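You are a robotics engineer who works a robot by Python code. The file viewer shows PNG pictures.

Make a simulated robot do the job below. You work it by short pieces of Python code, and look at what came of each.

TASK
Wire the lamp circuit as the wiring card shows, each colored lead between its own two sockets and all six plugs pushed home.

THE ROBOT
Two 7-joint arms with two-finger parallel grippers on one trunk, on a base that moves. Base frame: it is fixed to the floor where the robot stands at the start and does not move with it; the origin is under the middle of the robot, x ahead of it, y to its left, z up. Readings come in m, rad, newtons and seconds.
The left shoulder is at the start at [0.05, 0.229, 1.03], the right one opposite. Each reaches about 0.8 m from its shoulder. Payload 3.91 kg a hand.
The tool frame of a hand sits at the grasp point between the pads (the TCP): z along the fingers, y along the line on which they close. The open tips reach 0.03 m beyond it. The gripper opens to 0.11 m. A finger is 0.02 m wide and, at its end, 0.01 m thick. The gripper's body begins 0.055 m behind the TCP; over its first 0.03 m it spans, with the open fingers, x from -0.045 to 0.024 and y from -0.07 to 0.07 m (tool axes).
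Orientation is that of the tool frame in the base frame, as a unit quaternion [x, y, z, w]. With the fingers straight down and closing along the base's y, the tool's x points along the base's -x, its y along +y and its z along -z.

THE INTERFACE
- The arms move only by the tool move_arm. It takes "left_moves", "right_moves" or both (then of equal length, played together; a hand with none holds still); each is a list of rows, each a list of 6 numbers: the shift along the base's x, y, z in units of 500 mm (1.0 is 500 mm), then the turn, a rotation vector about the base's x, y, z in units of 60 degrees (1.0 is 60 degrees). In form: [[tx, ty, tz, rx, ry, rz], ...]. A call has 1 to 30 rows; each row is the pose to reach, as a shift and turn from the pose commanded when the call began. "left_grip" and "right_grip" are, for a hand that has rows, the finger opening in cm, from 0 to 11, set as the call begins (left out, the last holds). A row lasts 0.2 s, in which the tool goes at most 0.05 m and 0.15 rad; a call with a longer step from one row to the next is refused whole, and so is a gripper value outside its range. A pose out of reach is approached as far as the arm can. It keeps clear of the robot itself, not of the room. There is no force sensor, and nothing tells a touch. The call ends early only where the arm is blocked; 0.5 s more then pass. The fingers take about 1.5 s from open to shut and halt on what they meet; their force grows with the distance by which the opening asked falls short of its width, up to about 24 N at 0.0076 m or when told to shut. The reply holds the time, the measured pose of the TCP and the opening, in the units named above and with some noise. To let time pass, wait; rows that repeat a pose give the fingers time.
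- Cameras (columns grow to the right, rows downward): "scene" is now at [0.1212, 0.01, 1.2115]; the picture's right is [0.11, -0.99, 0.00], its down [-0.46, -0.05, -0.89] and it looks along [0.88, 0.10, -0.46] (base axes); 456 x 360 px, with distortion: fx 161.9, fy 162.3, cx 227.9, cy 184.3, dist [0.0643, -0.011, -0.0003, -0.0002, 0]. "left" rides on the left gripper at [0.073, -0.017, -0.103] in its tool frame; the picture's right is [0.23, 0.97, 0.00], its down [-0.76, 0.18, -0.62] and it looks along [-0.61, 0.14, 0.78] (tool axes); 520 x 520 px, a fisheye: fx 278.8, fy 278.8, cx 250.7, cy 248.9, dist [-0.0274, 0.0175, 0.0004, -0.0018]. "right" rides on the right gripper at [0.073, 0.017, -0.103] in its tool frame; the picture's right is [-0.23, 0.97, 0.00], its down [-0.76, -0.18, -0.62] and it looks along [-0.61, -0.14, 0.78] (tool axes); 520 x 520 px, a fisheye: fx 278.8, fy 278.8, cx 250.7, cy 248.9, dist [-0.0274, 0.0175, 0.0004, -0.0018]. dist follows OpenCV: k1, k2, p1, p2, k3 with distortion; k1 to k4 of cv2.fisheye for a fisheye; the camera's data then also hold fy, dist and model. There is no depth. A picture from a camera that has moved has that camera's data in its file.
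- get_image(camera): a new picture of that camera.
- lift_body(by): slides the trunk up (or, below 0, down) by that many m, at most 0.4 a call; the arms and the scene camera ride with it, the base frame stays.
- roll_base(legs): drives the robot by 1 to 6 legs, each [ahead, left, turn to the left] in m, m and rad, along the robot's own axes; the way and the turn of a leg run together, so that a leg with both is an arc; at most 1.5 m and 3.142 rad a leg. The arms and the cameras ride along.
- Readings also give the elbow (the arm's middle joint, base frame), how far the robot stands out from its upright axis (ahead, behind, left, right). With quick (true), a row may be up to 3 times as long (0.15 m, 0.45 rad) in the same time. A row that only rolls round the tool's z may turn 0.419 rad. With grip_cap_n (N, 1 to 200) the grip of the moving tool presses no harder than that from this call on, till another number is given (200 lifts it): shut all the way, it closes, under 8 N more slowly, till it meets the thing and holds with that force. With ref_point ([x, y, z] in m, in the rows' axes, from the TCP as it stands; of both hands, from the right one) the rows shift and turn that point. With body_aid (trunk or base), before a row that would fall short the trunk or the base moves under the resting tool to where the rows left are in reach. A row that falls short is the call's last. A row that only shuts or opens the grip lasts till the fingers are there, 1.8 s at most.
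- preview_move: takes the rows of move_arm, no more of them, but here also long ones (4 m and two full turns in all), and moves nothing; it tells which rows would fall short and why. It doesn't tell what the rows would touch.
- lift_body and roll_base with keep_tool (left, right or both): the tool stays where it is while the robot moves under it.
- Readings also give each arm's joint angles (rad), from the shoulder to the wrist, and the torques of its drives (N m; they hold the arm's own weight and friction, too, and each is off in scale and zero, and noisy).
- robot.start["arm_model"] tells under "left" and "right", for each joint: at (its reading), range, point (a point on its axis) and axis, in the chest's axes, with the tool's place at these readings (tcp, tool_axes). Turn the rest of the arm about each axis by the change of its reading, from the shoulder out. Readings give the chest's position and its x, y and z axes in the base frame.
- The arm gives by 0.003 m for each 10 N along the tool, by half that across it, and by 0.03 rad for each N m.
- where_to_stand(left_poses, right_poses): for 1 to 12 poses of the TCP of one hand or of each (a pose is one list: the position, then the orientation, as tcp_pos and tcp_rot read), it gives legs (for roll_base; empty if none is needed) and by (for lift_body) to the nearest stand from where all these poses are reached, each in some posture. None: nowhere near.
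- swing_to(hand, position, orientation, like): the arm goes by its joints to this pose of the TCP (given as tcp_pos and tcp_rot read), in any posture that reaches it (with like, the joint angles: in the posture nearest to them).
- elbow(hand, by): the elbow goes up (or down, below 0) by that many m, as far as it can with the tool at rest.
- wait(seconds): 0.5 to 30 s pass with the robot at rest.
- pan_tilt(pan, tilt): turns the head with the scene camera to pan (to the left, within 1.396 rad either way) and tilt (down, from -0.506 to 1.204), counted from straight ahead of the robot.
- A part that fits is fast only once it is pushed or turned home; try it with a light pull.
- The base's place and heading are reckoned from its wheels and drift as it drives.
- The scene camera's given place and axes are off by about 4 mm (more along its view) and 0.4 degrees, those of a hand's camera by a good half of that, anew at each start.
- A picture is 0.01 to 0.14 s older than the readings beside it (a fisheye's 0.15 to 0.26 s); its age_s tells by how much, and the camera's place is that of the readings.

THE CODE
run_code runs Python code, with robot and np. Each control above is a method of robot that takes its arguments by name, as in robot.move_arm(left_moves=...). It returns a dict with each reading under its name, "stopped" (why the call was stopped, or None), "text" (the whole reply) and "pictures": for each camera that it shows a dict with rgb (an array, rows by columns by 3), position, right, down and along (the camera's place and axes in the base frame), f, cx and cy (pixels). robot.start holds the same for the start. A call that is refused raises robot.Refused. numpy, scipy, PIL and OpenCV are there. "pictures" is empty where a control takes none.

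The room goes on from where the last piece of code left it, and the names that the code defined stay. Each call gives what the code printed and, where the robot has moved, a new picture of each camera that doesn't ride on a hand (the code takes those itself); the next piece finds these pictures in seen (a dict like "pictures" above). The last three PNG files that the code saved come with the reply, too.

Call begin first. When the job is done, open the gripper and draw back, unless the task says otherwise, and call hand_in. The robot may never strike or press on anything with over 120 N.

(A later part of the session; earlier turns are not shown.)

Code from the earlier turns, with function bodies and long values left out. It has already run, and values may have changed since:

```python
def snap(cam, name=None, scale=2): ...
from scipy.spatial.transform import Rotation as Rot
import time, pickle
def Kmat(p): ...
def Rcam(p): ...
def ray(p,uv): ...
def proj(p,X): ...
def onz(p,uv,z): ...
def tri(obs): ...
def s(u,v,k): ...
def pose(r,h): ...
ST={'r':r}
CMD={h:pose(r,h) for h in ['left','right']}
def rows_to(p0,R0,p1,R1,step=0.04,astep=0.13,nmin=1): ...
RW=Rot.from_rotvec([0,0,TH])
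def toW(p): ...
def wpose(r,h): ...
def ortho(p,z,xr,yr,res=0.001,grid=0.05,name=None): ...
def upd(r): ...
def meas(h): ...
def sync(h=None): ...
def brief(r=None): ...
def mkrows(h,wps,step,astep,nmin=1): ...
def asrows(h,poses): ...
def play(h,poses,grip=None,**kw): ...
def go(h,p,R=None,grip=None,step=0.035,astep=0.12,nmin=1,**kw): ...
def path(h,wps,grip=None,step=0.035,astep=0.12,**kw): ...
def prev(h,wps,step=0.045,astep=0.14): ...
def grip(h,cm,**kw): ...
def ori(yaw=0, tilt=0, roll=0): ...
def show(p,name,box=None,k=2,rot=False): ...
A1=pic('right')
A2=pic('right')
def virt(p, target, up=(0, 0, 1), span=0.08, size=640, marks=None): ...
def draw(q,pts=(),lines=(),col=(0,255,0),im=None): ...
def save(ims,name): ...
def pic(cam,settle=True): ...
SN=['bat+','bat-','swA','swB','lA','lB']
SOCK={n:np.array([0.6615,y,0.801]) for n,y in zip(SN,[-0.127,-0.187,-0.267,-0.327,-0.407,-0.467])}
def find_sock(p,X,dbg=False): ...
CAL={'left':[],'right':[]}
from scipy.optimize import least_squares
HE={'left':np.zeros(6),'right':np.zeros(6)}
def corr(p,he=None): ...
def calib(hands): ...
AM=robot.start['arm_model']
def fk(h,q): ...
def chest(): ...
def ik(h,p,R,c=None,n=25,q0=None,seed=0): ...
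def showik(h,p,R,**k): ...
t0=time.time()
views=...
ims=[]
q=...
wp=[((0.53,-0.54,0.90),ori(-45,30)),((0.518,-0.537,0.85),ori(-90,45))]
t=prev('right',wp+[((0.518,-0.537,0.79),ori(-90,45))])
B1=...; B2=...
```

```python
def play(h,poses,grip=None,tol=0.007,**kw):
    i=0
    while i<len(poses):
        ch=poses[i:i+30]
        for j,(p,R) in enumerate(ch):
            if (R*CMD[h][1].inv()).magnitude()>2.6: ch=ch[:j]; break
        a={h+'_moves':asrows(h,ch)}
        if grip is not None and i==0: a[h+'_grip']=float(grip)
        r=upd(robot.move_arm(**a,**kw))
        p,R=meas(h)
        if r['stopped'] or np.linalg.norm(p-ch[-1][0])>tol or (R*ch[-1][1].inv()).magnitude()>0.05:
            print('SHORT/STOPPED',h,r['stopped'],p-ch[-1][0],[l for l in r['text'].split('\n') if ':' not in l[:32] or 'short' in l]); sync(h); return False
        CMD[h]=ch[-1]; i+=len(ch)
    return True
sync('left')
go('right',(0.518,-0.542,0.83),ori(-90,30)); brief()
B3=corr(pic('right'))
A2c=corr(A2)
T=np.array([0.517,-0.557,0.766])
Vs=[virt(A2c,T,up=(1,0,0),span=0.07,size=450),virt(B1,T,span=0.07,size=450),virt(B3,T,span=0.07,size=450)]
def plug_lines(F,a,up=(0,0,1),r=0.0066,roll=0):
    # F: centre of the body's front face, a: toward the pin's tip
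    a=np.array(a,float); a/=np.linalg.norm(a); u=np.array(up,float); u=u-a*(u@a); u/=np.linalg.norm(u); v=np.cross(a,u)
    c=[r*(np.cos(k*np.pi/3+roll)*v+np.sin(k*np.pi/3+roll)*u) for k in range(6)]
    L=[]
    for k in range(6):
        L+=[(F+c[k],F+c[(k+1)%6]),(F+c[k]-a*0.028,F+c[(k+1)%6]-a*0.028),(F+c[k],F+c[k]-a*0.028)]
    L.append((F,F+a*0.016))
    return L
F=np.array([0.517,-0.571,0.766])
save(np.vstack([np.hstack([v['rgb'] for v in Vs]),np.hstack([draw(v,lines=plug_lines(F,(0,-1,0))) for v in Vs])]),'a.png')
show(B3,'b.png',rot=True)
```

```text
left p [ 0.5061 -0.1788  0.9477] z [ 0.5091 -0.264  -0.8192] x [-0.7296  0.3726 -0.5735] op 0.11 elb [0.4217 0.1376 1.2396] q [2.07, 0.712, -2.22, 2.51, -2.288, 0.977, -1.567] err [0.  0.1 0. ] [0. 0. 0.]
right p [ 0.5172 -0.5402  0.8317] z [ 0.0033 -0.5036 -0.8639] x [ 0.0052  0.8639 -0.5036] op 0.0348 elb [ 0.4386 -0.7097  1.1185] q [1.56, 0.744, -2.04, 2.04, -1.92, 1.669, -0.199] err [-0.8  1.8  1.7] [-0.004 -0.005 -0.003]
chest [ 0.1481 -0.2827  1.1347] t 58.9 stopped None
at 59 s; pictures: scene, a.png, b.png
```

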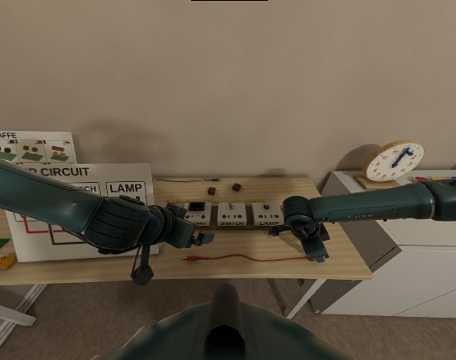

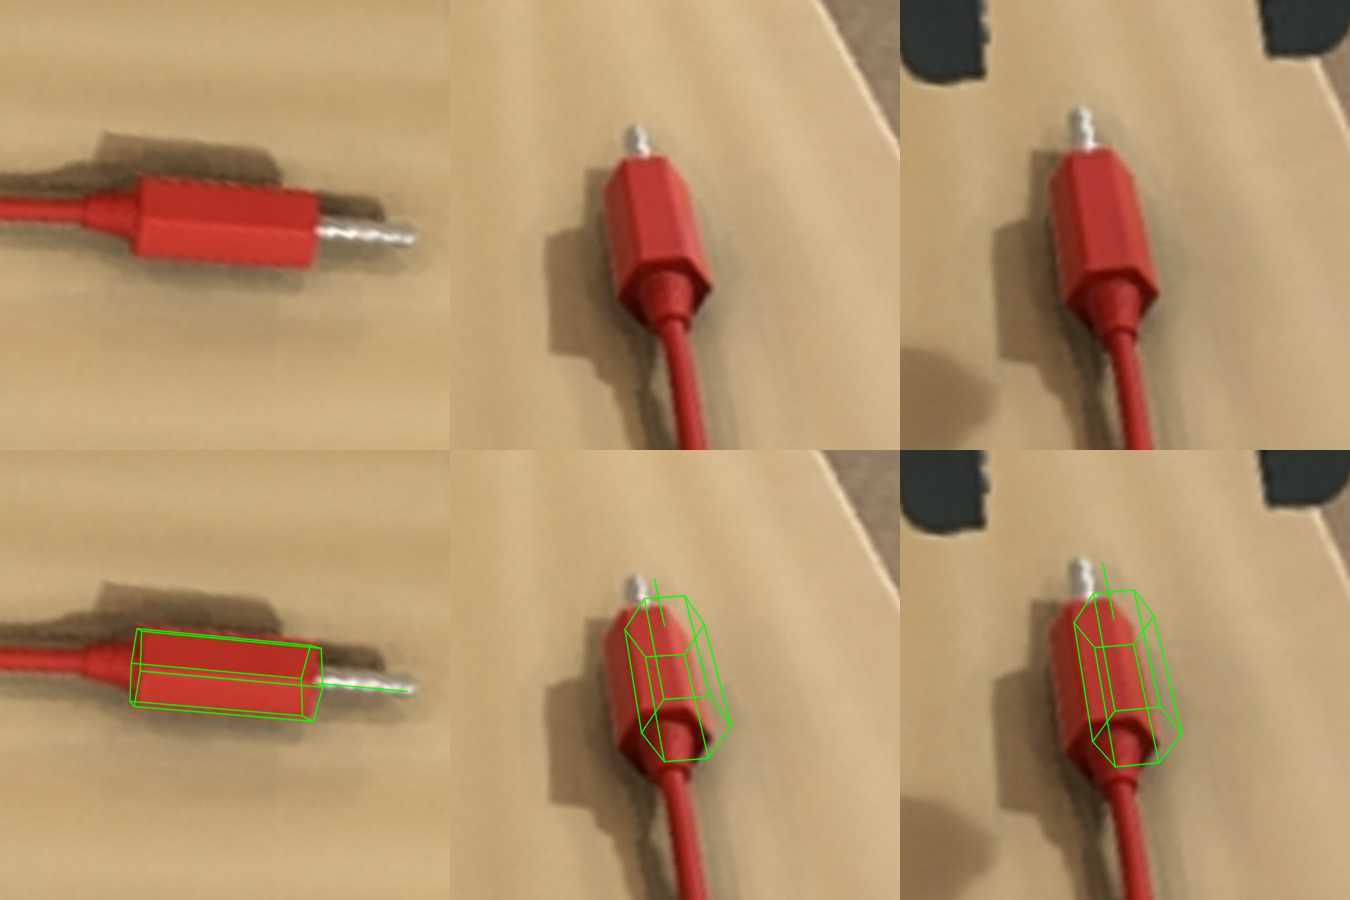

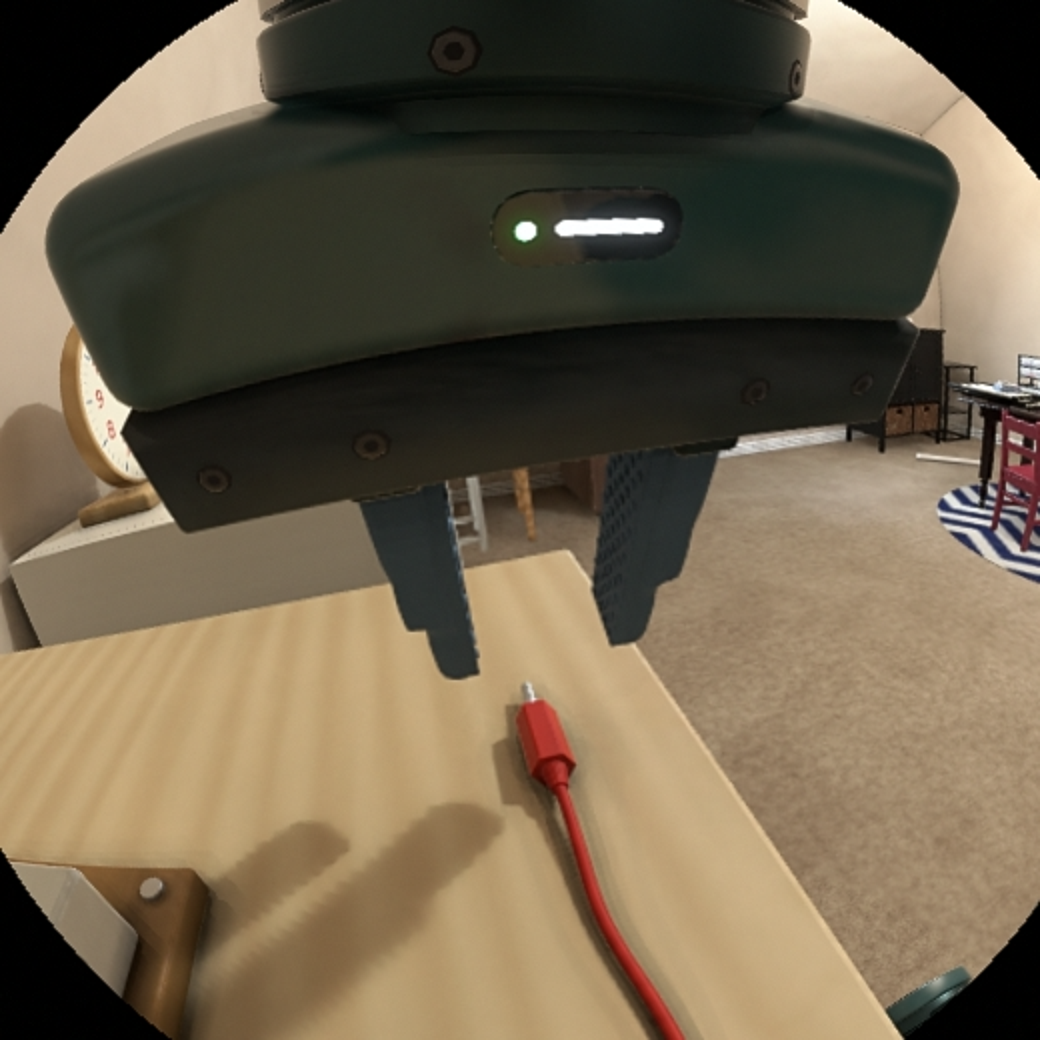

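```python
print(tri([(Vs[0],(417,239)),(Vs[1],(636-450,125)),(Vs[2],(1082-900,108))]))
print(tri([(Vs[0],(83,209)),(Vs[1],(676-450,322)),(Vs[2],(1124-900,334))]))
print(tri([(Vs[0],(138,214)),(Vs[1],(678-450,257)),(Vs[2],(1127-900,263))]))
def finger_lines(p,R,op,tip=0.03):
    L=[]
    for sg in (1,-1):
        c=[p+R.apply([x,sg*op/2,z]) for x,z in [(0.01,-0.02),(0.01,tip),(-0.01,tip),(-0.01,-0.02)]]
        L+=[(c[i],c[i+1]) for i in range(3)]
        L+=[(c[1],c[1]+R.apply([0,sg*0.01,0]))]
    return L
p,R=B3['tcp']
v=virt(B3,p+R.apply([0,0,0.015]),span=0.08,size=700)
g=lambda im,gam=0.5:(255*(im/255.)**gam).astype(np.uint8)
im1=draw(v,lines=finger_lines(p,R,0.0348),im=g(v['rgb']))
p,R=A2c['tcp']
v=virt(A2c,p+R.apply([0,0,0.015]),up=(1,0,0),span=0.16,size=700)
im2=draw(v,lines=finger_lines(p,R,0.11),im=g(v['rgb']))
save([im1,im2],'a.png')
```

```text
(array([ 0.5196, -0.5902,  0.7644]), [array([ 4.1, -6.8]), array([1.9, 2.5]), array([3.9, 2. ])])
(array([ 0.5193, -0.5356,  0.7639]), [array([ 3. , -4.5]), array([0.7, 1.9]), array([4.1, 1.3])])
(array([ 0.5175, -0.5439,  0.7691]), [array([ 6. , -8.9]), array([3.7, 1.6]), array([5.5, 4.8])])
Traceback (most recent call last):
  File "code17", line 16, in <module>
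    p,R=A2c['tcp']
        ~~~^^^^^^^
KeyError: 'tcp'
at 59 s; pictures: none, as the robot has not moved
```

```python
p,R=B2['tcp']
v=virt(B2,p+R.apply([0,0,0.015]),span=0.16,size=700)
im2=draw(v,lines=finger_lines(p,R,0.11),im=g(v['rgb']))
save([im1,im2],'a.png')
C=corr(CAL['right'][0]);p,R=C['tcp']
v=virt(C,p+R.apply([0,0,0.015]),span=0.17,size=1200)
save(draw(v,lines=finger_lines(p,R,0.11),im=g(v['rgb']))[250:900],'b.png')
```

```text
at 59 s; pictures: a.png, b.png
```

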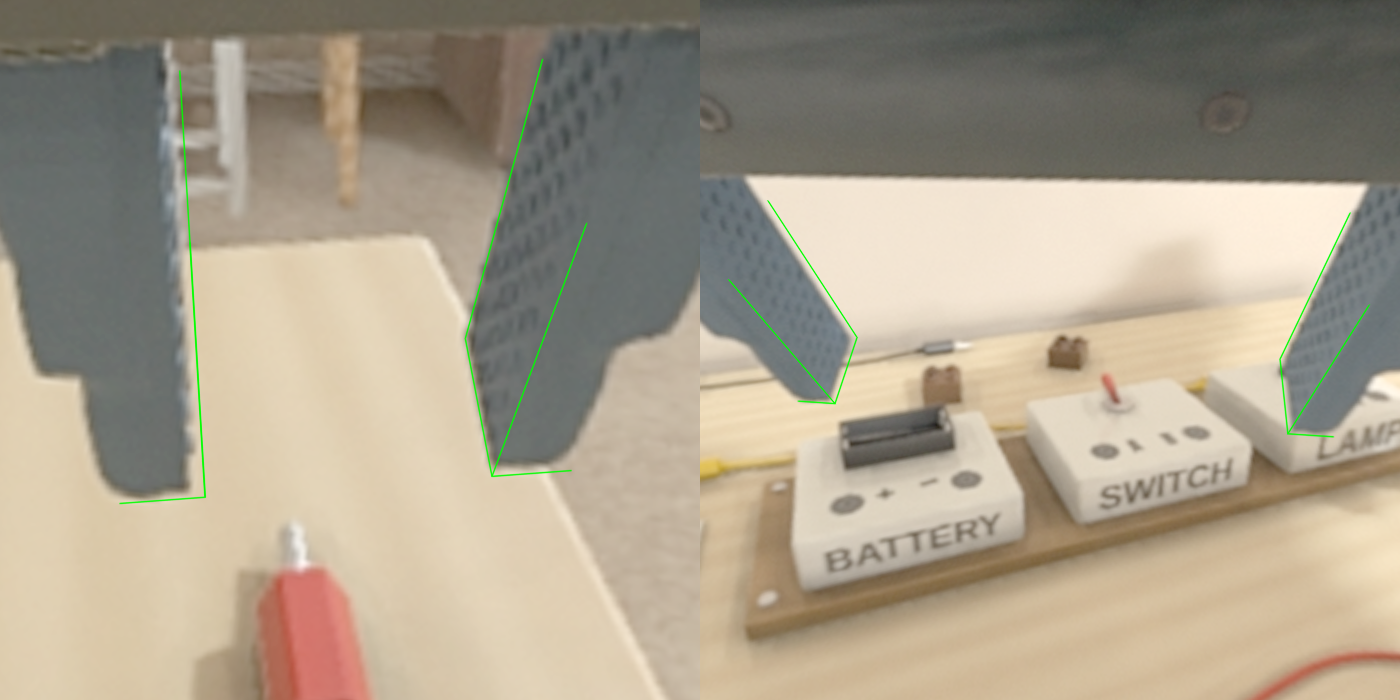

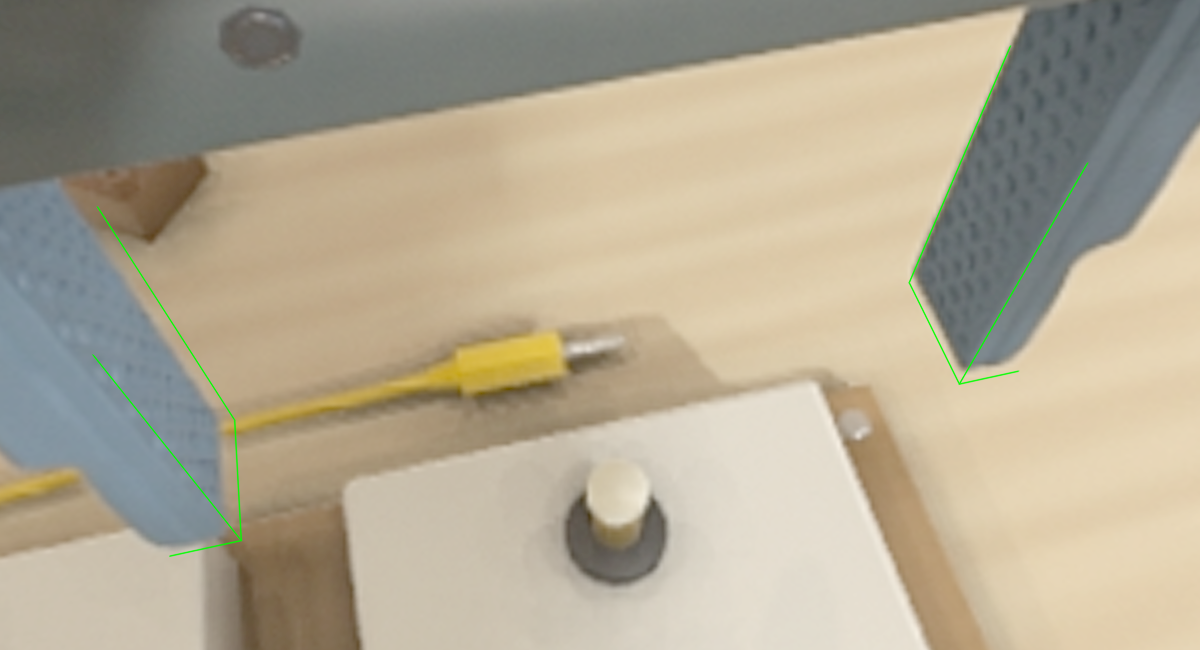

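```python
def fine(h,p,R=None,it=2,tol=0.0004,**kw):
    # bring the measured pose onto the target
    for i in range(it):
        pm,Rm=meas(h); dp=np.array(p)-pm
        dR=Rot.identity() if R is None else R*Rm.inv()
        if np.linalg.norm(dp)<tol and dR.magnitude()<0.006: break
        if not go(h,CMD[h][0]+dp,dR*CMD[h][1],**kw): return False
    return True
def tcp_for_tip(tip,R,L=0.03): return np.array(tip)-R.apply([0,0,L])
Rg=ori(-90,30)
go('right',tcp_for_tip((0.5195,-0.5595,0.775),Rg),Rg,grip=3.0,step=0.015)
fine('right',tcp_for_tip((0.5195,-0.5595,0.769),Rg),Rg)
brief()
def handview(h,q=None,span=0.07,size=700,lines=True,gam=0.7):
    q=corr(pic(h)) if q is None else q
    p,R=q['tcp']; v=virt(q,p+R.apply([0,0,0.028]),up=R.apply([-1,0,0]),span=span,size=size)
    v['rgb']=g(v['rgb'],gam)
    return q,v
q,v=handview('right')
save([v['rgb'],draw(v,lines=plug_lines(np.array([0.5195,-0.573,0.7645]),(0,-1,0))+finger_lines(*q['tcp'],ST['r']['right_opening']))],'a.png')
```

```text
left p [ 0.5061 -0.1789  0.9477] z [ 0.5091 -0.264  -0.8192] x [-0.7296  0.3726 -0.5735] op 0.11 elb [0.4194 0.1395 1.2407] q [2.07, 0.712, -2.218, 2.51, -2.288, 0.977, -1.567] err [0. 0. 0.] [0. 0. 0.]
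right p [ 0.5198 -0.5427  0.7971] z [ 0.004  -0.4979 -0.8673] x [-0.0045  0.8672 -0.4979] op 0.0297 elb [ 0.4401 -0.7027  1.1029] q [1.489, 0.721, -2.068, 1.976, -1.984, 1.604, -0.208] err [-0.9  1.2  0.8] [ 0.001 -0.    -0.001]
chest [ 0.1482 -0.2827  1.1347] t 61.4 stopped None
at 62 s; pictures: scene, a.png
```

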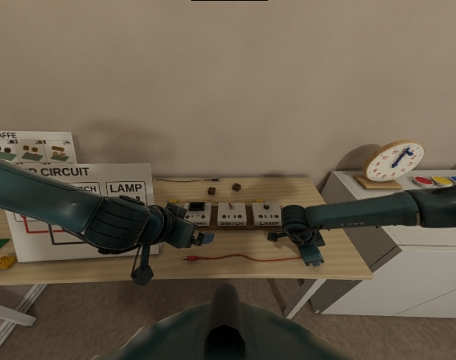

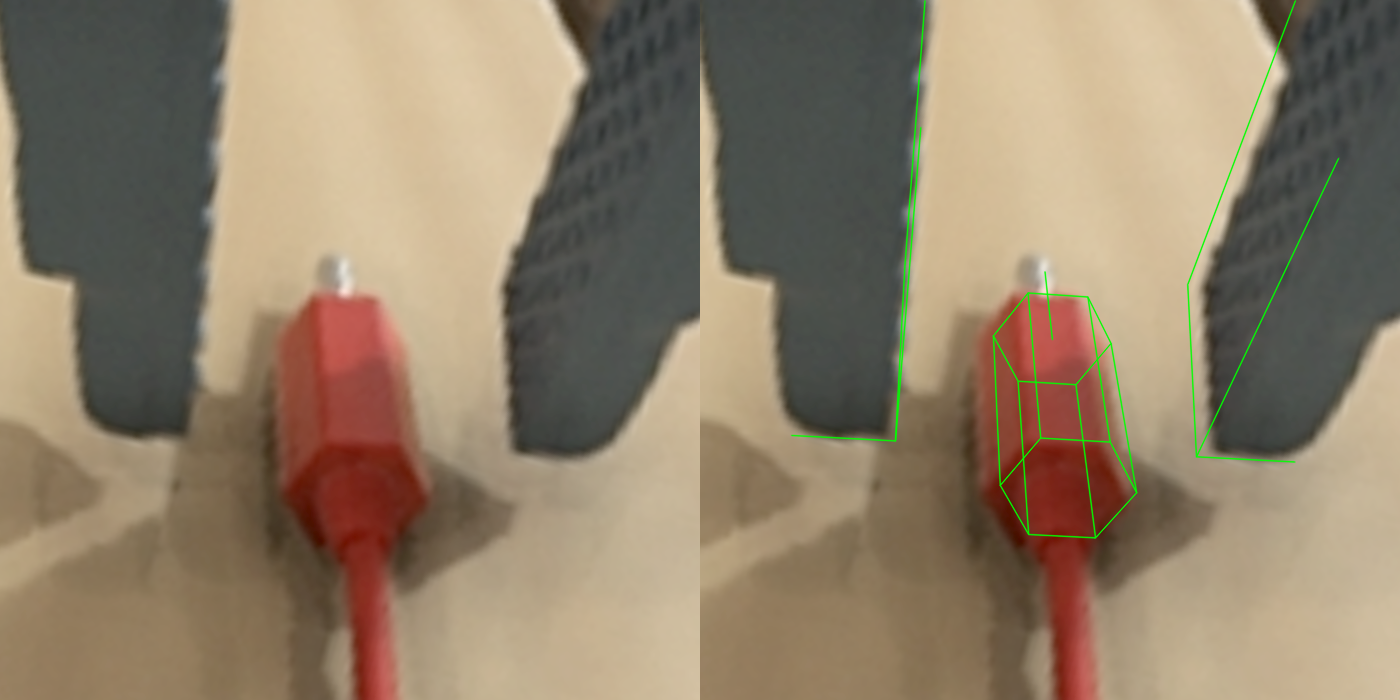

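```python
def nudge(h,d,n=1,**kw):
    ok=go(h,CMD[h][0]+np.array(d,float),CMD[h][1],nmin=n,**kw); return ok
def st(h):
    p,R=meas(h); print(h,'meas',(p*1000).round(1),'err',((p-CMD[h][0])*1000).round(1),(R*CMD[h][1].inv()).as_rotvec().round(3),'op',ST['r'][h+'_opening'],'tq',ST['r'][h+'_joint torques'])
st('right')
nudge('right',(0,-0.001,0)); st('right')
for i in range(5):
    nudge('right',(0,0,-0.001)); st('right')
q,v=handview('right'); st('right')
save([v['rgb'],draw(v,lines=plug_lines(np.array([0.5195,-0.573,0.7645]),(0,-1,0))+finger_lines(*q['tcp'],ST['r']['right_opening']))],'a.png')
```

```text
right meas [ 521.5 -543.4  796.9] err [0.7 0.5 0.6] [ 0.004  0.002 -0.001] op 0.0297 tq [10.52, 0.3, 5.37, 0.58, -0.05, 0.37, 0.01]
right meas [ 521.2 -543.5  795.4] err [ 0.5  1.3 -0.9] [ 0.004  0.002 -0.001] op 0.0297 tq [10.79, 0.88, 5.21, 0.77, -0.1, 0.3, -0.03]
right meas [ 521.6 -545.8  795.4] err [ 0.9 -0.9  0.1] [ 0.004  0.002 -0.001] op 0.0297 tq [9.96, 0.16, 5.59, 0.33, -0.01, 0.37, 0.07]
right meas [ 521.5 -545.5  794.5] err [ 0.8 -0.7  0.2] [ 0.004  0.002 -0.001] op 0.0297 tq [10.02, 0.0, 5.23, 0.4, -0.09, 0.31, 0.03]
right meas [ 521.5 -545.5  794.5] err [ 0.8 -0.7  1.2] [ 0.004  0.002 -0.001] op 0.0297 tq [10.3, 0.25, 5.39, 0.66, -0.05, 0.38, 0.01]
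right meas [ 520.1 -544.9  793.6] err [-0.7 -0.1  1.3] [ 0.004  0.002 -0.001] op 0.0297 tq [10.02, 0.0, 5.21, 0.36, -0.09, 0.31, 0.05]
right meas [ 520.1 -544.9  793.5] err [-0.7 -0.1  2.2] [ 0.004  0.002 -0.001] op 0.0297 tq [10.36, 0.23, 5.43, 0.6, -0.04, 0.37, 0.02]
right meas [ 520.1 -544.8  793.6] err [-0.6  0.   2.3] [ 0.004  0.002 -0.001] op 0.0297 tq [10.42, 0.57, 5.39, 0.61, -0.05, 0.36, 0.02]
at 65 s; pictures: scene, a.png
```

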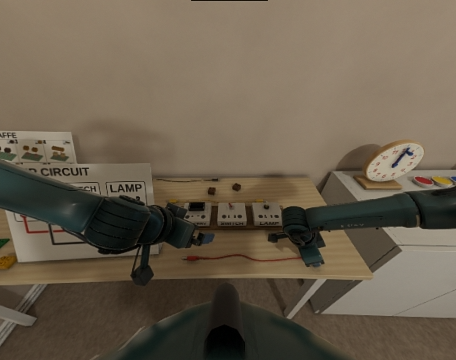

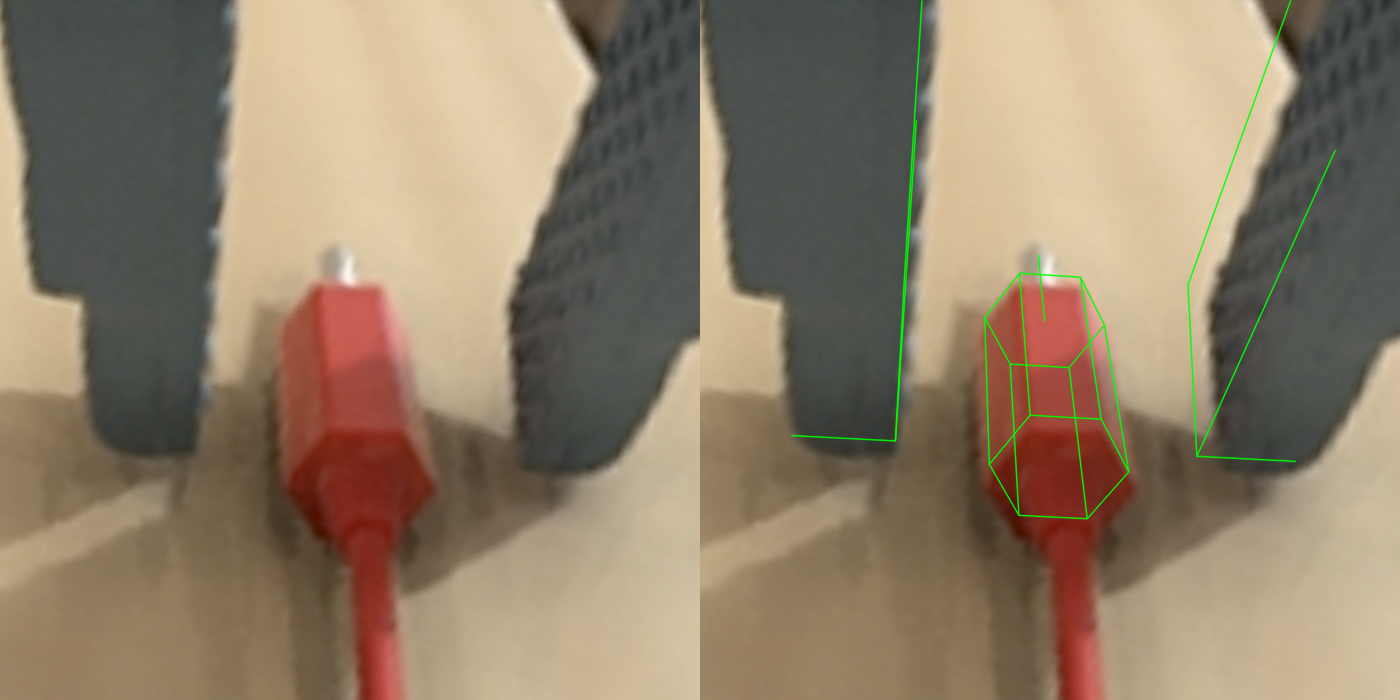

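```python
def rel(q):
    p,R=q['tcp']; return R.inv().apply(q['position']-p)*1000,(R.inv()*Rot.from_matrix(Rcam(q))).as_rotvec()
for h in ['right','left']:
    for q in CAL[h]:
        if 'tcp' in q: print(h,*rel(q))
for i in range(3):
    q=pic('right'); print(*rel(q), q['position'], q['tcp'][0], q['age_s'])
r=robot.get_image(camera='right'); print(r.keys(), {k:v for k,v in r['pictures']['right'].items() if k!='rgb'})
```

```text
right [  72.927    17.2454 -104.8696] [-0.4807 -0.6031  1.7218]
right [  71.6743   17.9313 -102.8865] [-0.4797 -0.6046  1.7251]
right [  73.4198   17.8889 -104.669 ] [-0.4768 -0.6004  1.7235]
right [  73.6249   17.9719 -104.8151] [-0.4782 -0.6033  1.7216]
right [  73.6405   18.3912 -105.0083] [-0.4759 -0.6035  1.7247]
right [  72.8723   16.8399 -102.8366] [-0.4779 -0.6023  1.7234]
right [  74.2785   18.2405 -103.8951] [-0.4779 -0.6031  1.7256]
left [  73.3209  -15.6649 -103.4262] [-0.5692 -0.4506  1.2876]
left [  72.318   -17.491  -102.4967] [-0.5675 -0.449   1.2868]
left [  71.8462  -16.8601 -103.3284] [-0.57   -0.4493  1.2869]
left [  73.4423  -16.4584 -103.6588] [-0.5676 -0.4524  1.2865]
left [  73.3555  -16.7816 -103.4542] [-0.5695 -0.451   1.2852]
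left [  71.4404  -16.6856 -102.6561] [-0.5676 -0.4507  1.2864]
left [  73.4518  -16.7291 -103.8688] [-0.567  -0.4514  1.2859]
[  74.6731   15.1661 -102.6539] [-0.4795 -0.6003  1.7236] [ 0.5347 -0.429   0.8458] [ 0.5201 -0.5448  0.7936] 0.243
[  74.7549   15.1997 -102.7005] [-0.4795 -0.6004  1.7237] [ 0.5347 -0.429   0.8458] [ 0.5201 -0.5449  0.7936] 0.251
[  74.7549   15.1997 -102.7005] [-0.4795 -0.6004  1.7237] [ 0.5347 -0.429   0.8458] [ 0.5201 -0.5449  0.7936] 0.225
dict_keys(['stopped', 'text', 'taken', 'pictures']) {'position': array([ 0.6465, -0.2281,  0.8458]), 'right': array([0.9834, 0.1425, 0.1128]), 'down': array([-0.0484, -0.3929,  0.9182]), 'along': array([ 0.1752, -0.9085, -0.3795]), 'f': 278.8, 'cx': 250.7, 'cy': 248.9, 'fy': 278.8, 'dist': array([-0.0274,  0.0175,  0.0004, -0.0018]), 'model': 'fisheye', 'age_s': 0.225}
at 67 s; pictures: scene
```

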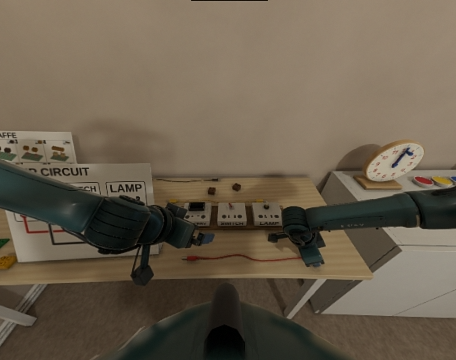

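```python
nudge('right',(0,0,-0.0005))
grip('right',0); st('right')
q1,v1=handview('right')
nudge('right',(0,0,0.04),3); st('right')
q2,v2=handview('right')
save([v1['rgb'],v2['rgb']],'a.png')
```

```text
right meas [ 520.9 -544.7  792.1] err [0.2 0.2 1.3] [-0.002  0.001  0.001] op 0.0125 tq [10.51, 0.99, 5.3, 0.66, -0.05, 0.33, 0.01]
right meas [ 519.9 -546.2  831.2] err [-0.8 -1.4  0.4] [-0.002  0.001  0.001] op 0.0125 tq [10.35, -0.18, 5.63, 0.15, -0.03, 0.48, 0.06]
at 70 s; pictures: scene, a.png
```

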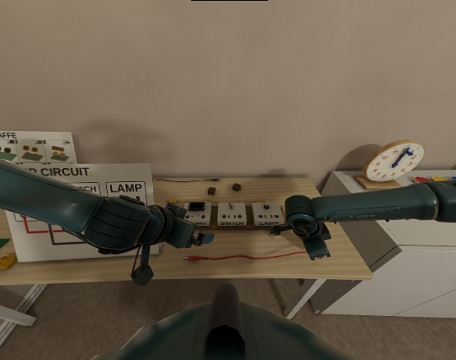

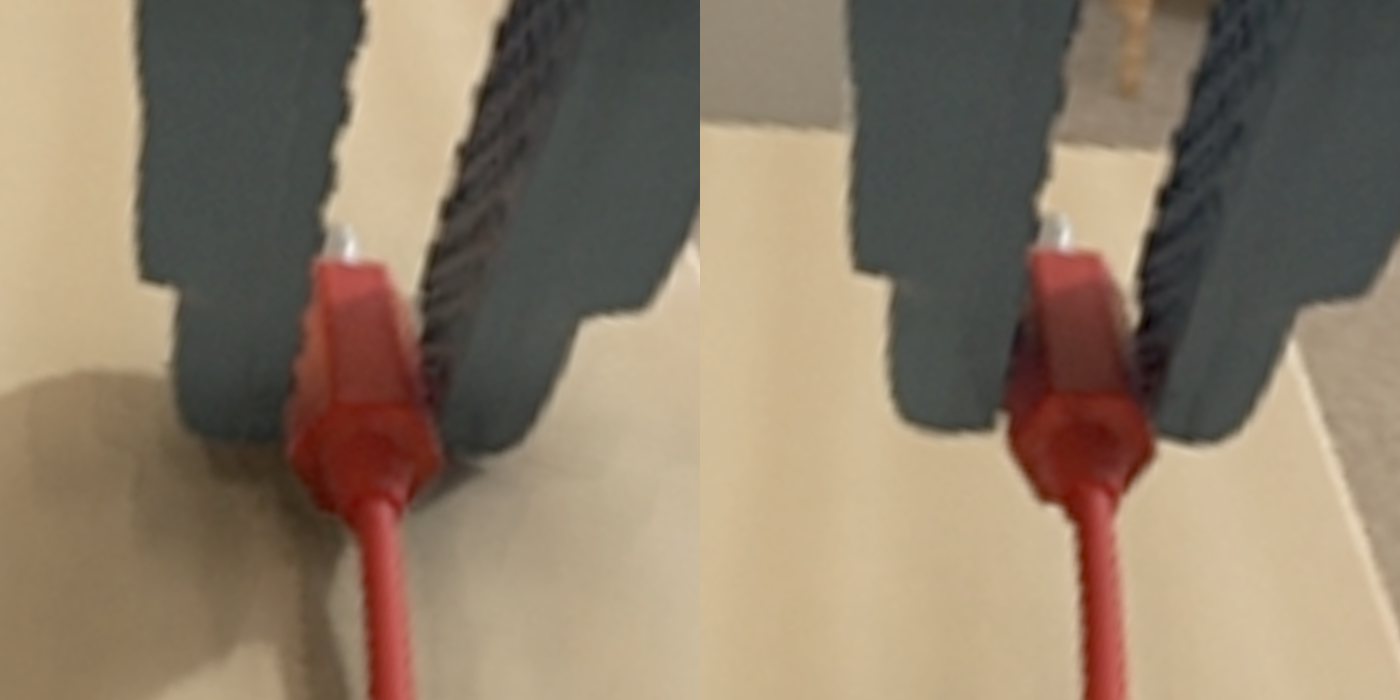

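```python
def hand_pts(h,p,R,op=0.03):
    S=[]
    for sg in (1,-1):
        for z in np.arange(-0.05,0.026,0.0125):
            for x in(-0.005,0.005): S.append((x,sg*(op/2+(0.005 if z>0.005 else 0.008)),z,0.006 if z>0.005 else 0.009))
    for y in np.linspace(-0.062,0.062,7):
        for x in(-0.032,-0.01,0.011):
            for z in(-0.068,-0.09,-0.115): S.append((x,y,z,0.015))
    for z in(-0.14,-0.17,-0.2): S.append((0,0,z,0.052))
    cy=-0.017 if h=='left' else 0.017
    S+=[(0.082,cy,-0.114,0.028),(0.06,cy,-0.15,0.015)]
    S=np.array(S); return p+R.apply(S[:,:3]),S[:,3]
def boxd(X,lo,hi): 
    d=np.maximum(np.array(lo)-X,X-np.array(hi)); return np.linalg.norm(np.maximum(d,0),axis=1)+np.minimum(d.max(1),0)
ZT=0.759
OBST={'table':((0.468,-0.712,0.72),(0.95,1.0,ZT)),'board':((0.622,-0.52,0.7),(0.748,-0.075,0.772)),
 'mods':((0.638,-0.493,0.7),(0.733,-0.10,0.8027)),'batt':((0.685,-0.19,0.7),(0.72,-0.122,0.82)),
 'toggle':((0.695,-0.305,0.7),(0.715,-0.275,0.832)),'bulb':((0.695,-0.447,0.7),(0.717,-0.425,0.838)),'wall':((0.965,-2,0),(2,2,3)),
 'cab':((0.55,-1.5,0),(1.0,-0.8,0.86)),'cardbase':((0.53,-0.052,0.7),(0.722,0.37,0.763)),
 'brick1':((0.825,-0.222,0.7),(0.865,-0.182,0.785)),'brick2':((0.845,-0.348,0.7),(0.893,-0.30,0.785))}
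def cardd(X):
    o=np.array([0.535,0,0.76]); u=np.array([0.154,0,0.258]); L=np.linalg.norm(u); u/=L; n=np.array([-u[2],0,u[0]])
    Y=np.c_[(X-o)@u,X[:,1],(X-o)@n]; return boxd(Y,(0,-0.05,-0.004),(L,0.37,0.004))
def clear(h,p,R,op=0.03,other=None,elb=None):
    X,r=hand_pts(h,np.array(p,float),R,op)
    if elb is not None:
        w=np.array(p)+R.apply([0,0,-0.19]); X=np.vstack([X,np.linspace(w,elb,8)]); r=np.r_[r,np.full(8,0.05)]
    out={k:(boxd(X,*b)-r).min() for k,b in OBST.items()}; out['card']=(cardd(X)-r).min()
    if other is not None:
        X2,r2=hand_pts('left' if h=='right' else 'right',*other)
        out['hand']=(np.linalg.norm(X[:,None]-X2[None],axis=2)-r[:,None]-r2[None]).min()
    return {k:round(v*1000) for k,v in sorted(out.items(),key=lambda kv:kv[1])[:4]}
CAMOFF={'left':np.array([0.073,-0.017,-0.103]),'right':np.array([0.073,0.017,-0.103])}
def tcp_for_cam(h,c,R): return np.array(c,float)-R.apply(CAMOFF[h])
def visible(h,p,R,X,op=0.0):
    q=CAL[h][0]; pt,Rt=q['tcp']; Rc=R*Rt.inv()
    q2=dict(q); q2['position']=p+R.apply(CAMOFF[h])
    for k in('right','down','along'): q2[k]=Rc.apply(q[k])
    return proj(q2,X).round(), round(np.linalg.norm(q2['position']-X),3)
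Ri=ori(-160,-60); pi_=tcp_for_tip(SOCK['swA']+[0,0,0.06],Ri)
Ro=ori(-22,50); po=tcp_for_cam('left',(0.52,-0.135,0.885),Ro)
print(po,clear('left',po,Ro,0.0,(pi_,Ri,0.014)),visible('left',po,Ro,SOCK['swA']))
print(clear('right',tcp_for_tip(SOCK['swA']+[0,0,0.014],Ri),Ri,0.014,(po,Ro,0)))
print(prev('left',[(po,Ro)]))
wp=[(tcp_for_tip((0.53,-0.50,0.86),ori(-90,0)),ori(-90,0)),(tcp_for_tip((0.57,-0.40,0.88),ori(-120,-45)),ori(-120,-45)),(pi_,Ri)]
print(prev('right',wp))
```

```text
[ 0.643  -0.1664  0.8747] {'hand': 2, 'card': 22, 'batt': 37, 'mods': 46} (array([138., 119.]), np.float64(0.208))
{'mods': 6, 'hand': 18, 'toggle': 28, 'board': 37}
every row is in reach
right hand would fall short: row 16, 17 (row 16: joint 5 at its end (1 is at the shoulder); short by 0.024 m and 0.122 rad; another posture of the arm reaches the last pose; with body_aid the robot looks for a place from which the rows are in reach)
at 70 s; pictures: scene
```

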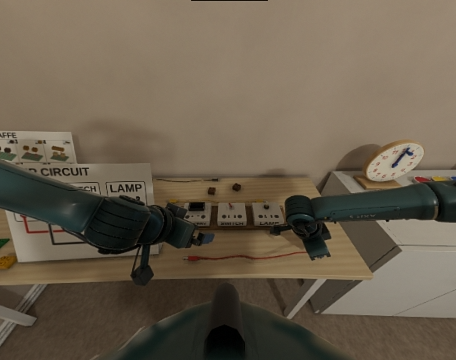

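```python
def family(h,p,R,q0,c=None,es=np.linspace(-1.2,1.2,13)):
    cc,Rc=chest(); c=cc if c is None else np.array(c)
    pt=Rc.T@(np.array(p)-c); Rt=Rc.T@R.as_matrix(); lo,hi=np.array(AM[h]['range']).T
    out=[]
    for q3 in [-2.4,-2.2,-2.0,-1.8,-1.6,-1.4,-1.2,-1.0]:
        def f(q):
            pp,RR,_=fk(h,q); return np.r_[(pp-pt)*30,Rot.from_matrix(RR@Rt.T).as_rotvec()*8,q[2]-q3]
        sol=least_squares(f,q0,max_nfev=60)
        if np.linalg.norm(sol.fun)<0.03:
            q=sol.x; print('   m %.2f'%np.minimum(q-lo,hi-q).min(),q.round(2),(c+Rc@fk(h,q)[2][3]).round(2))
for yi in (20,0,-20,45):
    R_=ori(-180+yi,-60); print(yi); family('right',tcp_for_tip(SOCK['swA']+[0,0,0.04],R_),R_,[1.6,0.3,-2.1,1.8,-2.6,1.3,2.0])
```

```text
20
   m -0.11 [ 1.74  0.12 -2.4   1.93 -2.98  1.12  2.28] [ 0.51 -0.53  1.17]
   m -0.16 [ 1.57  0.27 -2.2   1.93 -3.02  1.15  2.03] [ 0.5  -0.58  1.12]
   m -0.21 [ 1.39  0.37 -2.    1.93 -3.07  1.17  1.81] [ 0.49 -0.61  1.07]
   m -0.25 [ 1.21  0.43 -1.8   1.93 -3.12  1.18  1.61] [ 0.47 -0.62  1.03]
   m -0.30 [ 1.02  0.45 -1.6   1.93 -3.16  1.18  1.42] [ 0.44 -0.63  0.98]
   m -0.34 [ 0.84  0.44 -1.4   1.93 -3.2   1.17  1.24] [ 0.42 -0.62  0.94]
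   m -0.38 [ 0.66  0.39 -1.2   1.93 -3.24  1.16  1.04] [ 0.38 -0.61  0.91]
   m -0.42 [ 0.48  0.3  -1.    1.93 -3.29  1.13  0.83] [ 0.35 -0.59  0.87]
0
   m 0.17 [ 1.77 -0.13 -2.4   1.81 -2.57  1.33  2.45] [ 0.5  -0.46  1.18]
   m 0.13 [ 1.59  0.04 -2.2   1.81 -2.73  1.46  2.22] [ 0.51 -0.51  1.13]
   m -0.03 [ 1.39  0.15 -2.    1.81 -2.89  1.53  2.  ] [ 0.5  -0.54  1.07]
   m -0.18 [ 1.2   0.22 -1.8   1.81 -3.04  1.57  1.8 ] [ 0.48 -0.56  1.02]
   m -0.33 [ 1.01  0.24 -1.6   1.81 -3.19  1.57  1.6 ] [ 0.46 -0.57  0.97]
   m -0.47 [ 0.81  0.23 -1.4   1.81 -3.34  1.55  1.41] [ 0.42 -0.56  0.93]
   m -0.62 [ 0.62  0.17 -1.2   1.81 -3.48  1.5   1.21] [ 0.38 -0.55  0.89]
   m -0.76 [ 0.43  0.08 -1.    1.81 -3.62  1.41  1.01] [ 0.34 -0.52  0.86]
-20
   m 0.07 [ 1.78 -0.33 -2.4   1.58 -2.17  1.44  2.53] [ 0.48 -0.4   1.18]
   m 0.23 [ 1.59 -0.17 -2.2   1.58 -2.4   1.62  2.37] [ 0.5  -0.44  1.13]
   m 0.22 [ 1.41 -0.06 -2.    1.58 -2.64  1.75  2.18] [ 0.5  -0.47  1.08]
   m -0.02 [ 1.22  0.   -1.8   1.58 -2.88  1.83  1.99] [ 0.49 -0.49  1.02]
   m -0.27 [ 1.02  0.03 -1.6   1.58 -3.13  1.86  1.78] [ 0.46 -0.5   0.97]
   m -0.51 [ 0.83  0.02 -1.4   1.58 -3.37  1.84  1.58] [ 0.43 -0.5   0.93]
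   m -0.75 [ 0.64 -0.04 -1.2   1.58 -3.61  1.76  1.38] [ 0.39 -0.48  0.89]
   m -0.99 [ 0.45 -0.13 -1.    1.58 -3.85  1.64  1.2 ] [ 0.34 -0.45  0.87]
45
   m -0.57 [ 1.72  0.37 -2.4   1.89 -3.43  0.62  2.19] [ 0.49 -0.61  1.16]
   m -0.43 [ 1.57  0.49 -2.2   1.89 -3.29  0.58  1.87] [ 0.48 -0.64  1.12]
   m -0.29 [ 1.42  0.57 -2.    1.89 -3.15  0.57  1.57] [ 0.46 -0.66  1.08]
   m -0.16 [ 1.25  0.62 -1.8   1.89 -3.02  0.58  1.3 ] [ 0.45 -0.68  1.05]
   m -0.05 [ 1.09  0.64 -1.6   1.89 -2.91  0.6   1.05] [ 0.43 -0.68  1.01]
   m 0.04 [ 0.92  0.63 -1.4   1.89 -2.82  0.64  0.82] [ 0.41 -0.68  0.98]
   m 0.12 [ 0.75  0.59 -1.2   1.89 -2.75  0.69  0.6 ] [ 0.39 -0.67  0.94]
   m 0.17 [ 0.59  0.52 -1.    1.89 -2.69  0.75  0.38] [ 0.36 -0.65  0.91]
at 70 s; pictures: none, as the robot has not moved
```

```python
def ik1(h,p,R,q0,q3=None,c=None):
    cc,Rc=chest(); c=cc if c is None else np.array(c)
    pt=Rc.T@(np.array(p)-c); Rt=Rc.T@R.as_matrix(); q3=q0[2] if q3 is None else q3
    def f(q):
        pp,RR,_=fk(h,q); return np.r_[(pp-pt)*30,Rot.from_matrix(RR@Rt.T).as_rotvec()*8,(q[2]-q3)*0.3]
    sol=least_squares(f,np.array(q0,float),max_nfev=80); lo,hi=np.array(AM[h]['range']).T
    return sol.x,np.linalg.norm(sol.fun[:6]),np.minimum(sol.x-lo,hi-sol.x).min()
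def other_of(h):
    o='left' if h=='right' else 'right'; return (*meas(o),ST['r'][o+'_opening'])
def simswing(h,q1,q0=None,n=9):
    q0=np.array(ST['r'][h+'_joint angles']) if q0 is None else q0; c,Rc=chest()
    for t in np.linspace(0,1,n):
        p,R,pts=fk(h,q0+(q1-q0)*t); p=c+Rc@p; R=Rot.from_matrix(Rc@R)
        print('  tip',(p+R.apply([0,0,0.03])).round(3),'z',R.apply([0,0,1]).round(2),'x',R.apply([1,0,0]).round(2),clear(h,p,R,ST['r'][h+'_opening'],other_of(h),c+Rc@pts[3]))
def swing(h,p,R,like):
    r=upd(robot.swing_to(hand=h,position=[float(x) for x in RW.apply(p)],orientation=[float(x) for x in (RW*R).as_quat()],like=[float(x) for x in like]))
    pm,Rm=meas(h)
    if r['stopped'] or np.linalg.norm(pm-p)>0.007: print('swing off',r['stopped'],pm-p); sync(h); return False
    CMD[h]=(np.array(p,float),R); return True
Ro=ori(-15,50); po=tcp_for_cam('left',(0.50,-0.135,0.885),Ro)
print(po,clear('left',po,Ro,0.0,(pi_,Ri,0.014)),visible('left',po,Ro,SOCK['swA']))
t=prev('left',[(po,Ro)]); print(t)
if 'every' in t: go('left',po,Ro,grip=0)
R1=ori(-100,0); go('right',tcp_for_tip((0.54,-0.47,0.87),R1),R1)
brief()
p2=tcp_for_tip((0.62,-0.38,0.90),Ri)
q1,e,m=ik1('right',p2,Ri,[1.57,0.3,-2.1,1.9,0.1,-1.15,-1.1]); print(q1,e,m)
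simswing('right',q1)
```

```text
[ 0.6259 -0.1511  0.8747] {'hand': 6, 'card': 25, 'mods': 46, 'batt': 49} (array([122., 123.]), np.float64(0.221))
every row is in reach
left p [ 0.6252 -0.1503  0.8745] z [ 0.738  -0.1985 -0.6449] x [-0.6235  0.1646 -0.7643] op 0.0 elb [0.4316 0.1495 1.1344] q [1.637, 0.764, -2.142, 2.166, -2.845, 1.0, -1.422] err [-0.8  0.9 -0.2] [-0.001  0.003  0.001]
right p [ 0.5398 -0.4705  0.8987] z [-0.0027  0.0007 -1.    ] x [0.1747 0.9846 0.0002] op 0.0125 elb [ 0.41   -0.7376  1.1395] q [1.625, 0.881, -1.773, 2.068, -1.616, 1.415, -0.208] err [-0.2 -0.5 -1.3] [ 0.001  0.003 -0.001]
chest [ 0.1472 -0.2812  1.1294] t 73.4 stopped None
[ 1.6035  0.8077 -2.1     2.3265  0.068  -1.1025 -1.3859] 1.1607833924882307e-14 0.18681158522016705
  tip [ 0.539 -0.469  0.869] z [-0. -0. -1.] x [ 0.17  0.98 -0.  ] {'mods': 107, 'table': 109, 'board': 118, 'bulb': 144}
  tip [ 0.505 -0.39   0.871] z [-0.11  0.33 -0.94] x [0.08 0.94 0.33] {'table': 107, 'mods': 134, 'hand': 135, 'board': 140}
  tip [ 0.483 -0.322  0.896] z [-0.16  0.62 -0.77] x [0.09 0.78 0.61] {'hand': 118, 'table': 130, 'mods': 145, 'bulb': 159}
  tip [ 0.482 -0.273  0.932] z [-0.1   0.83 -0.55] x [0.16 0.56 0.81] {'hand': 71, 'mods': 156, 'table': 164, 'bulb': 176}
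  tip [ 0.505 -0.247  0.964] z [ 0.05  0.93 -0.36] x [0.24 0.34 0.91] {'hand': 44, 'mods': 162, 'toggle': 182, 'bulb': 183}
  tip [ 0.543 -0.246  0.979] z [ 0.29  0.92 -0.25] x [0.3  0.17 0.94] {'hand': 35, 'mods': 159, 'bulb': 175, 'toggle': 178}
  tip [ 0.585 -0.269  0.97 ] z [ 0.53  0.81 -0.25] x [0.33 0.08 0.94] {'hand': 50, 'mods': 147, 'bulb': 157, 'toggle': 163}
  tip [ 0.614 -0.316  0.94 ] z [ 0.73  0.59 -0.35] x [0.38 0.08 0.92] {'hand': 90, 'toggle': 127, 'mods': 129, 'bulb': 146}
  tip [ 0.62 -0.38  0.9 ] z [ 0.81  0.3  -0.5 ] x [0.47 0.17 0.87] {'mods': 92, 'bulb': 97, 'board': 120, 'toggle': 121}
at 73 s; pictures: scene
```

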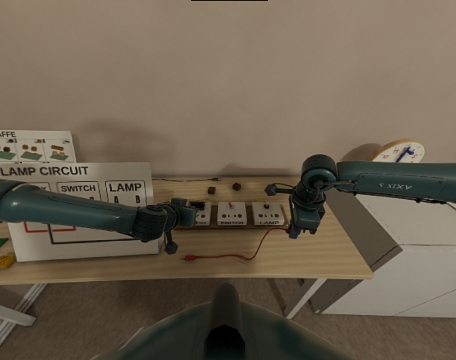

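```python
Ri=ori(-145,-60); pi_=tcp_for_tip(SOCK['swA']+[0,0,0.06],Ri)
print(clear('right',pi_,Ri,0.014,other_of('right')),clear('right',tcp_for_tip(SOCK['swA']+[0,0,0.014],Ri),Ri,0.014,other_of('right')))
p2=tcp_for_tip((0.63,-0.42,0.90),Ri)
q1,e,m=ik1('right',p2,Ri,[1.57,0.3,-2.0,1.9,0.1,-0.9,-1.1]); print(q1,e,m)
simswing('right',q1)
print(ik1('right',tcp_for_tip(SOCK['swA']+[0,0,0.014],Ri),Ri,q1))
```

```text
{'hand': 33, 'toggle': 39, 'mods': 52, 'board': 83} {'mods': 6, 'toggle': 25, 'board': 37, 'hand': 45}
[ 1.5419  1.1211 -2.      2.2413  0.145  -0.5434 -1.7764] 6.313289031787662e-11 0.2719434319520344
  tip [ 0.539 -0.469  0.869] z [-0. -0. -1.] x [ 0.17  0.98 -0.  ] {'mods': 107, 'table': 109, 'board': 118, 'bulb': 144}
  tip [ 0.505 -0.413  0.869] z [-0.13  0.29 -0.95] x [0.07 0.96 0.28] {'table': 106, 'mods': 133, 'board': 139, 'bulb': 146}
  tip [ 0.486 -0.363  0.888] z [-0.18  0.56 -0.81] x [0.06 0.83 0.55] {'table': 123, 'mods': 140, 'bulb': 151, 'hand': 153}
  tip [ 0.487 -0.325  0.918] z [-0.15  0.76 -0.63] x [0.1  0.64 0.76] {'hand': 119, 'mods': 148, 'table': 150, 'bulb': 158}
  tip [ 0.508 -0.305  0.947] z [-0.01  0.89 -0.45] x [0.15 0.45 0.88] {'hand': 97, 'mods': 153, 'bulb': 159, 'board': 176}
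  tip [ 0.544 -0.305  0.964] z [ 0.19  0.93 -0.33] x [0.19 0.29 0.94] {'hand': 92, 'mods': 152, 'bulb': 152, 'board': 177}
  tip [ 0.585 -0.327  0.962] z [ 0.42  0.86 -0.29] x [0.22 0.22 0.95] {'hand': 105, 'bulb': 141, 'mods': 144, 'toggle': 160}
  tip [ 0.618 -0.367  0.94 ] z [ 0.61  0.71 -0.36] x [0.29 0.22 0.93] {'bulb': 125, 'mods': 128, 'toggle': 141, 'hand': 141}
  tip [ 0.63 -0.42  0.9 ] z [ 0.71  0.5  -0.5 ] x [0.41 0.29 0.87] {'bulb': 82, 'mods': 90, 'board': 120, 'table': 133}
(array([ 1.3458,  0.5032, -2.    ,  1.8885, -0.0596, -0.8033, -1.4583]), np.float64(6.360788996179979e-11), np.float64(0.5656300000000001))
at 73 s; pictures: none, as the robot has not moved
```

```python
ok=swing('right',p2,Ri,q1); brief()
if ok:
    path('right',[(tcp_for_tip(SOCK['swA']+[0,-0.02,0.08],Ri),Ri),(tcp_for_tip(SOCK['swA']+[0,0,0.05],Ri),Ri)],step=0.025)
    st('right')
    qr=corr(pic('right')); ql=corr(pic('left',False))
    show(qr,'a.png',rot=True); show(ql,'b.png',rot=True)
```

```text
Traceback (most recent call last):
  File "code27", line 2, in <module>
    ok=swing('right',p2,Ri,q1); brief()
  File "code25", line 17, in swing
    r=upd(robot.swing_to(hand=h,position=[float(x) for x in RW.apply(p)],orientation=[float(x) for x in (RW*R).as_quat()],like=[float(x) for x in like]))
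          ~~~~~~~~~~~~~~^^^^^^^^^^^^^^^^^^^^^^^^^^^^^^^^^^^^^^^^^^^^^^^^^^^^^^^^^^^^^^^^^^^^^^^^^^^^^^^^^^^^^^^^^^^^^^^^^^^^^^^^^^^^^^^^^^^^^^^^^^^^^^^^
Refused: it found no way there; nothing moved
at 73 s; pictures: scene
```

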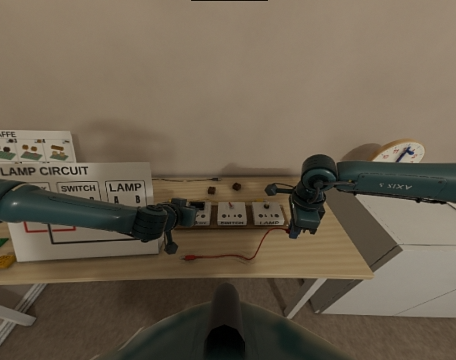

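```python
def fkposes(h,qs,n=10):
    c,Rc=chest(); out=[]
    for qa,qb in zip(qs[:-1],qs[1:]):
        for t in np.linspace(0,1,n+1)[1:]:
            p,R,pts=fk(h,qa+(qb-qa)*t); out.append((c+Rc@p,Rot.from_matrix(Rc@R)))
    return out
q0=np.array(ST['r']['right_joint angles'])
wp=fkposes('right',[q0,q1],20)
print(len(mkrows('right',wp,0.045,0.14)))
print(prev('right',wp))
print(prev('right',wp+[(pi_,Ri)]))
```

```text
21
every row is in reach
every row is in reach
at 73 s; pictures: scene
```

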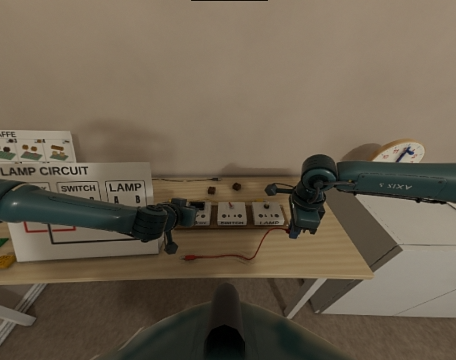

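```python
ok=path('right',wp[:-1]+[(p2,Ri)],step=0.045,astep=0.14); brief()
if ok:
    path('right',[(tcp_for_tip(SOCK['swA']+[0,-0.02,0.08],Ri),Ri),(tcp_for_tip(SOCK['swA']+[0,0,0.05],Ri),Ri)],step=0.025)
    brief()
    qr=corr(pic('right')); ql=corr(pic('left',False))
    show(qr,'a.png',rot=False); show(ql,'b.png',rot=True)
```

```text
left p [ 0.6252 -0.1503  0.8744] z [ 0.738  -0.1985 -0.6449] x [-0.6235  0.1646 -0.7643] op 0.0 elb [0.4322 0.1518 1.1368] q [1.632, 0.764, -2.14, 2.162, -2.852, 1.0, -1.421] err [-0.8  0.9 -0.3] [-0.001  0.003  0.001]
right p [ 0.609  -0.4369  0.9115] z [ 0.7055  0.4982 -0.5041] x [0.4111 0.2918 0.8637] op 0.0125 elb [ 0.305  -0.7792  1.0223] q [0.723, 1.112, -1.084, 2.236, -2.655, 0.649, 0.75] err [ 0.3 -2.  -3.5] [-0.004  0.003  0.005]
chest [ 0.1485 -0.2826  1.1312] t 78.8 stopped None
SHORT/STOPPED right None [ 0.0013 -0.0164  0.0234] ['right hand out of reach, approached as far as the arm can: row 7 (row 7: joint 5 at its end (1 is at the shoulder); short by 0.008 m and 0.0 rad)', "right joints allow a turn about the tool's z of: [2.793, -3.491]"]
left p [ 0.6252 -0.1505  0.8744] z [ 0.738  -0.1985 -0.6449] x [-0.6235  0.1646 -0.7643] op 0.0 elb [0.4322 0.1518 1.1368] q [1.63, 0.764, -2.142, 2.162, -2.852, 0.998, -1.421] err [-0.7  0.7 -0.3] [-0.001  0.003  0.001]
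right p [ 0.6386 -0.2971  0.8911] z [ 0.7057  0.4997 -0.5022] x [0.4105 0.2894 0.8647] op 0.0125 elb [ 0.3442 -0.6247  0.8813] q [0.48, 0.417, -0.819, 2.018, -2.857, 1.011, 0.431] err [0. 0. 0.] [0. 0. 0.]
chest [ 0.1485 -0.2827  1.1316] t 80.7 stopped None
at 81 s; pictures: scene, a.png, b.png
```

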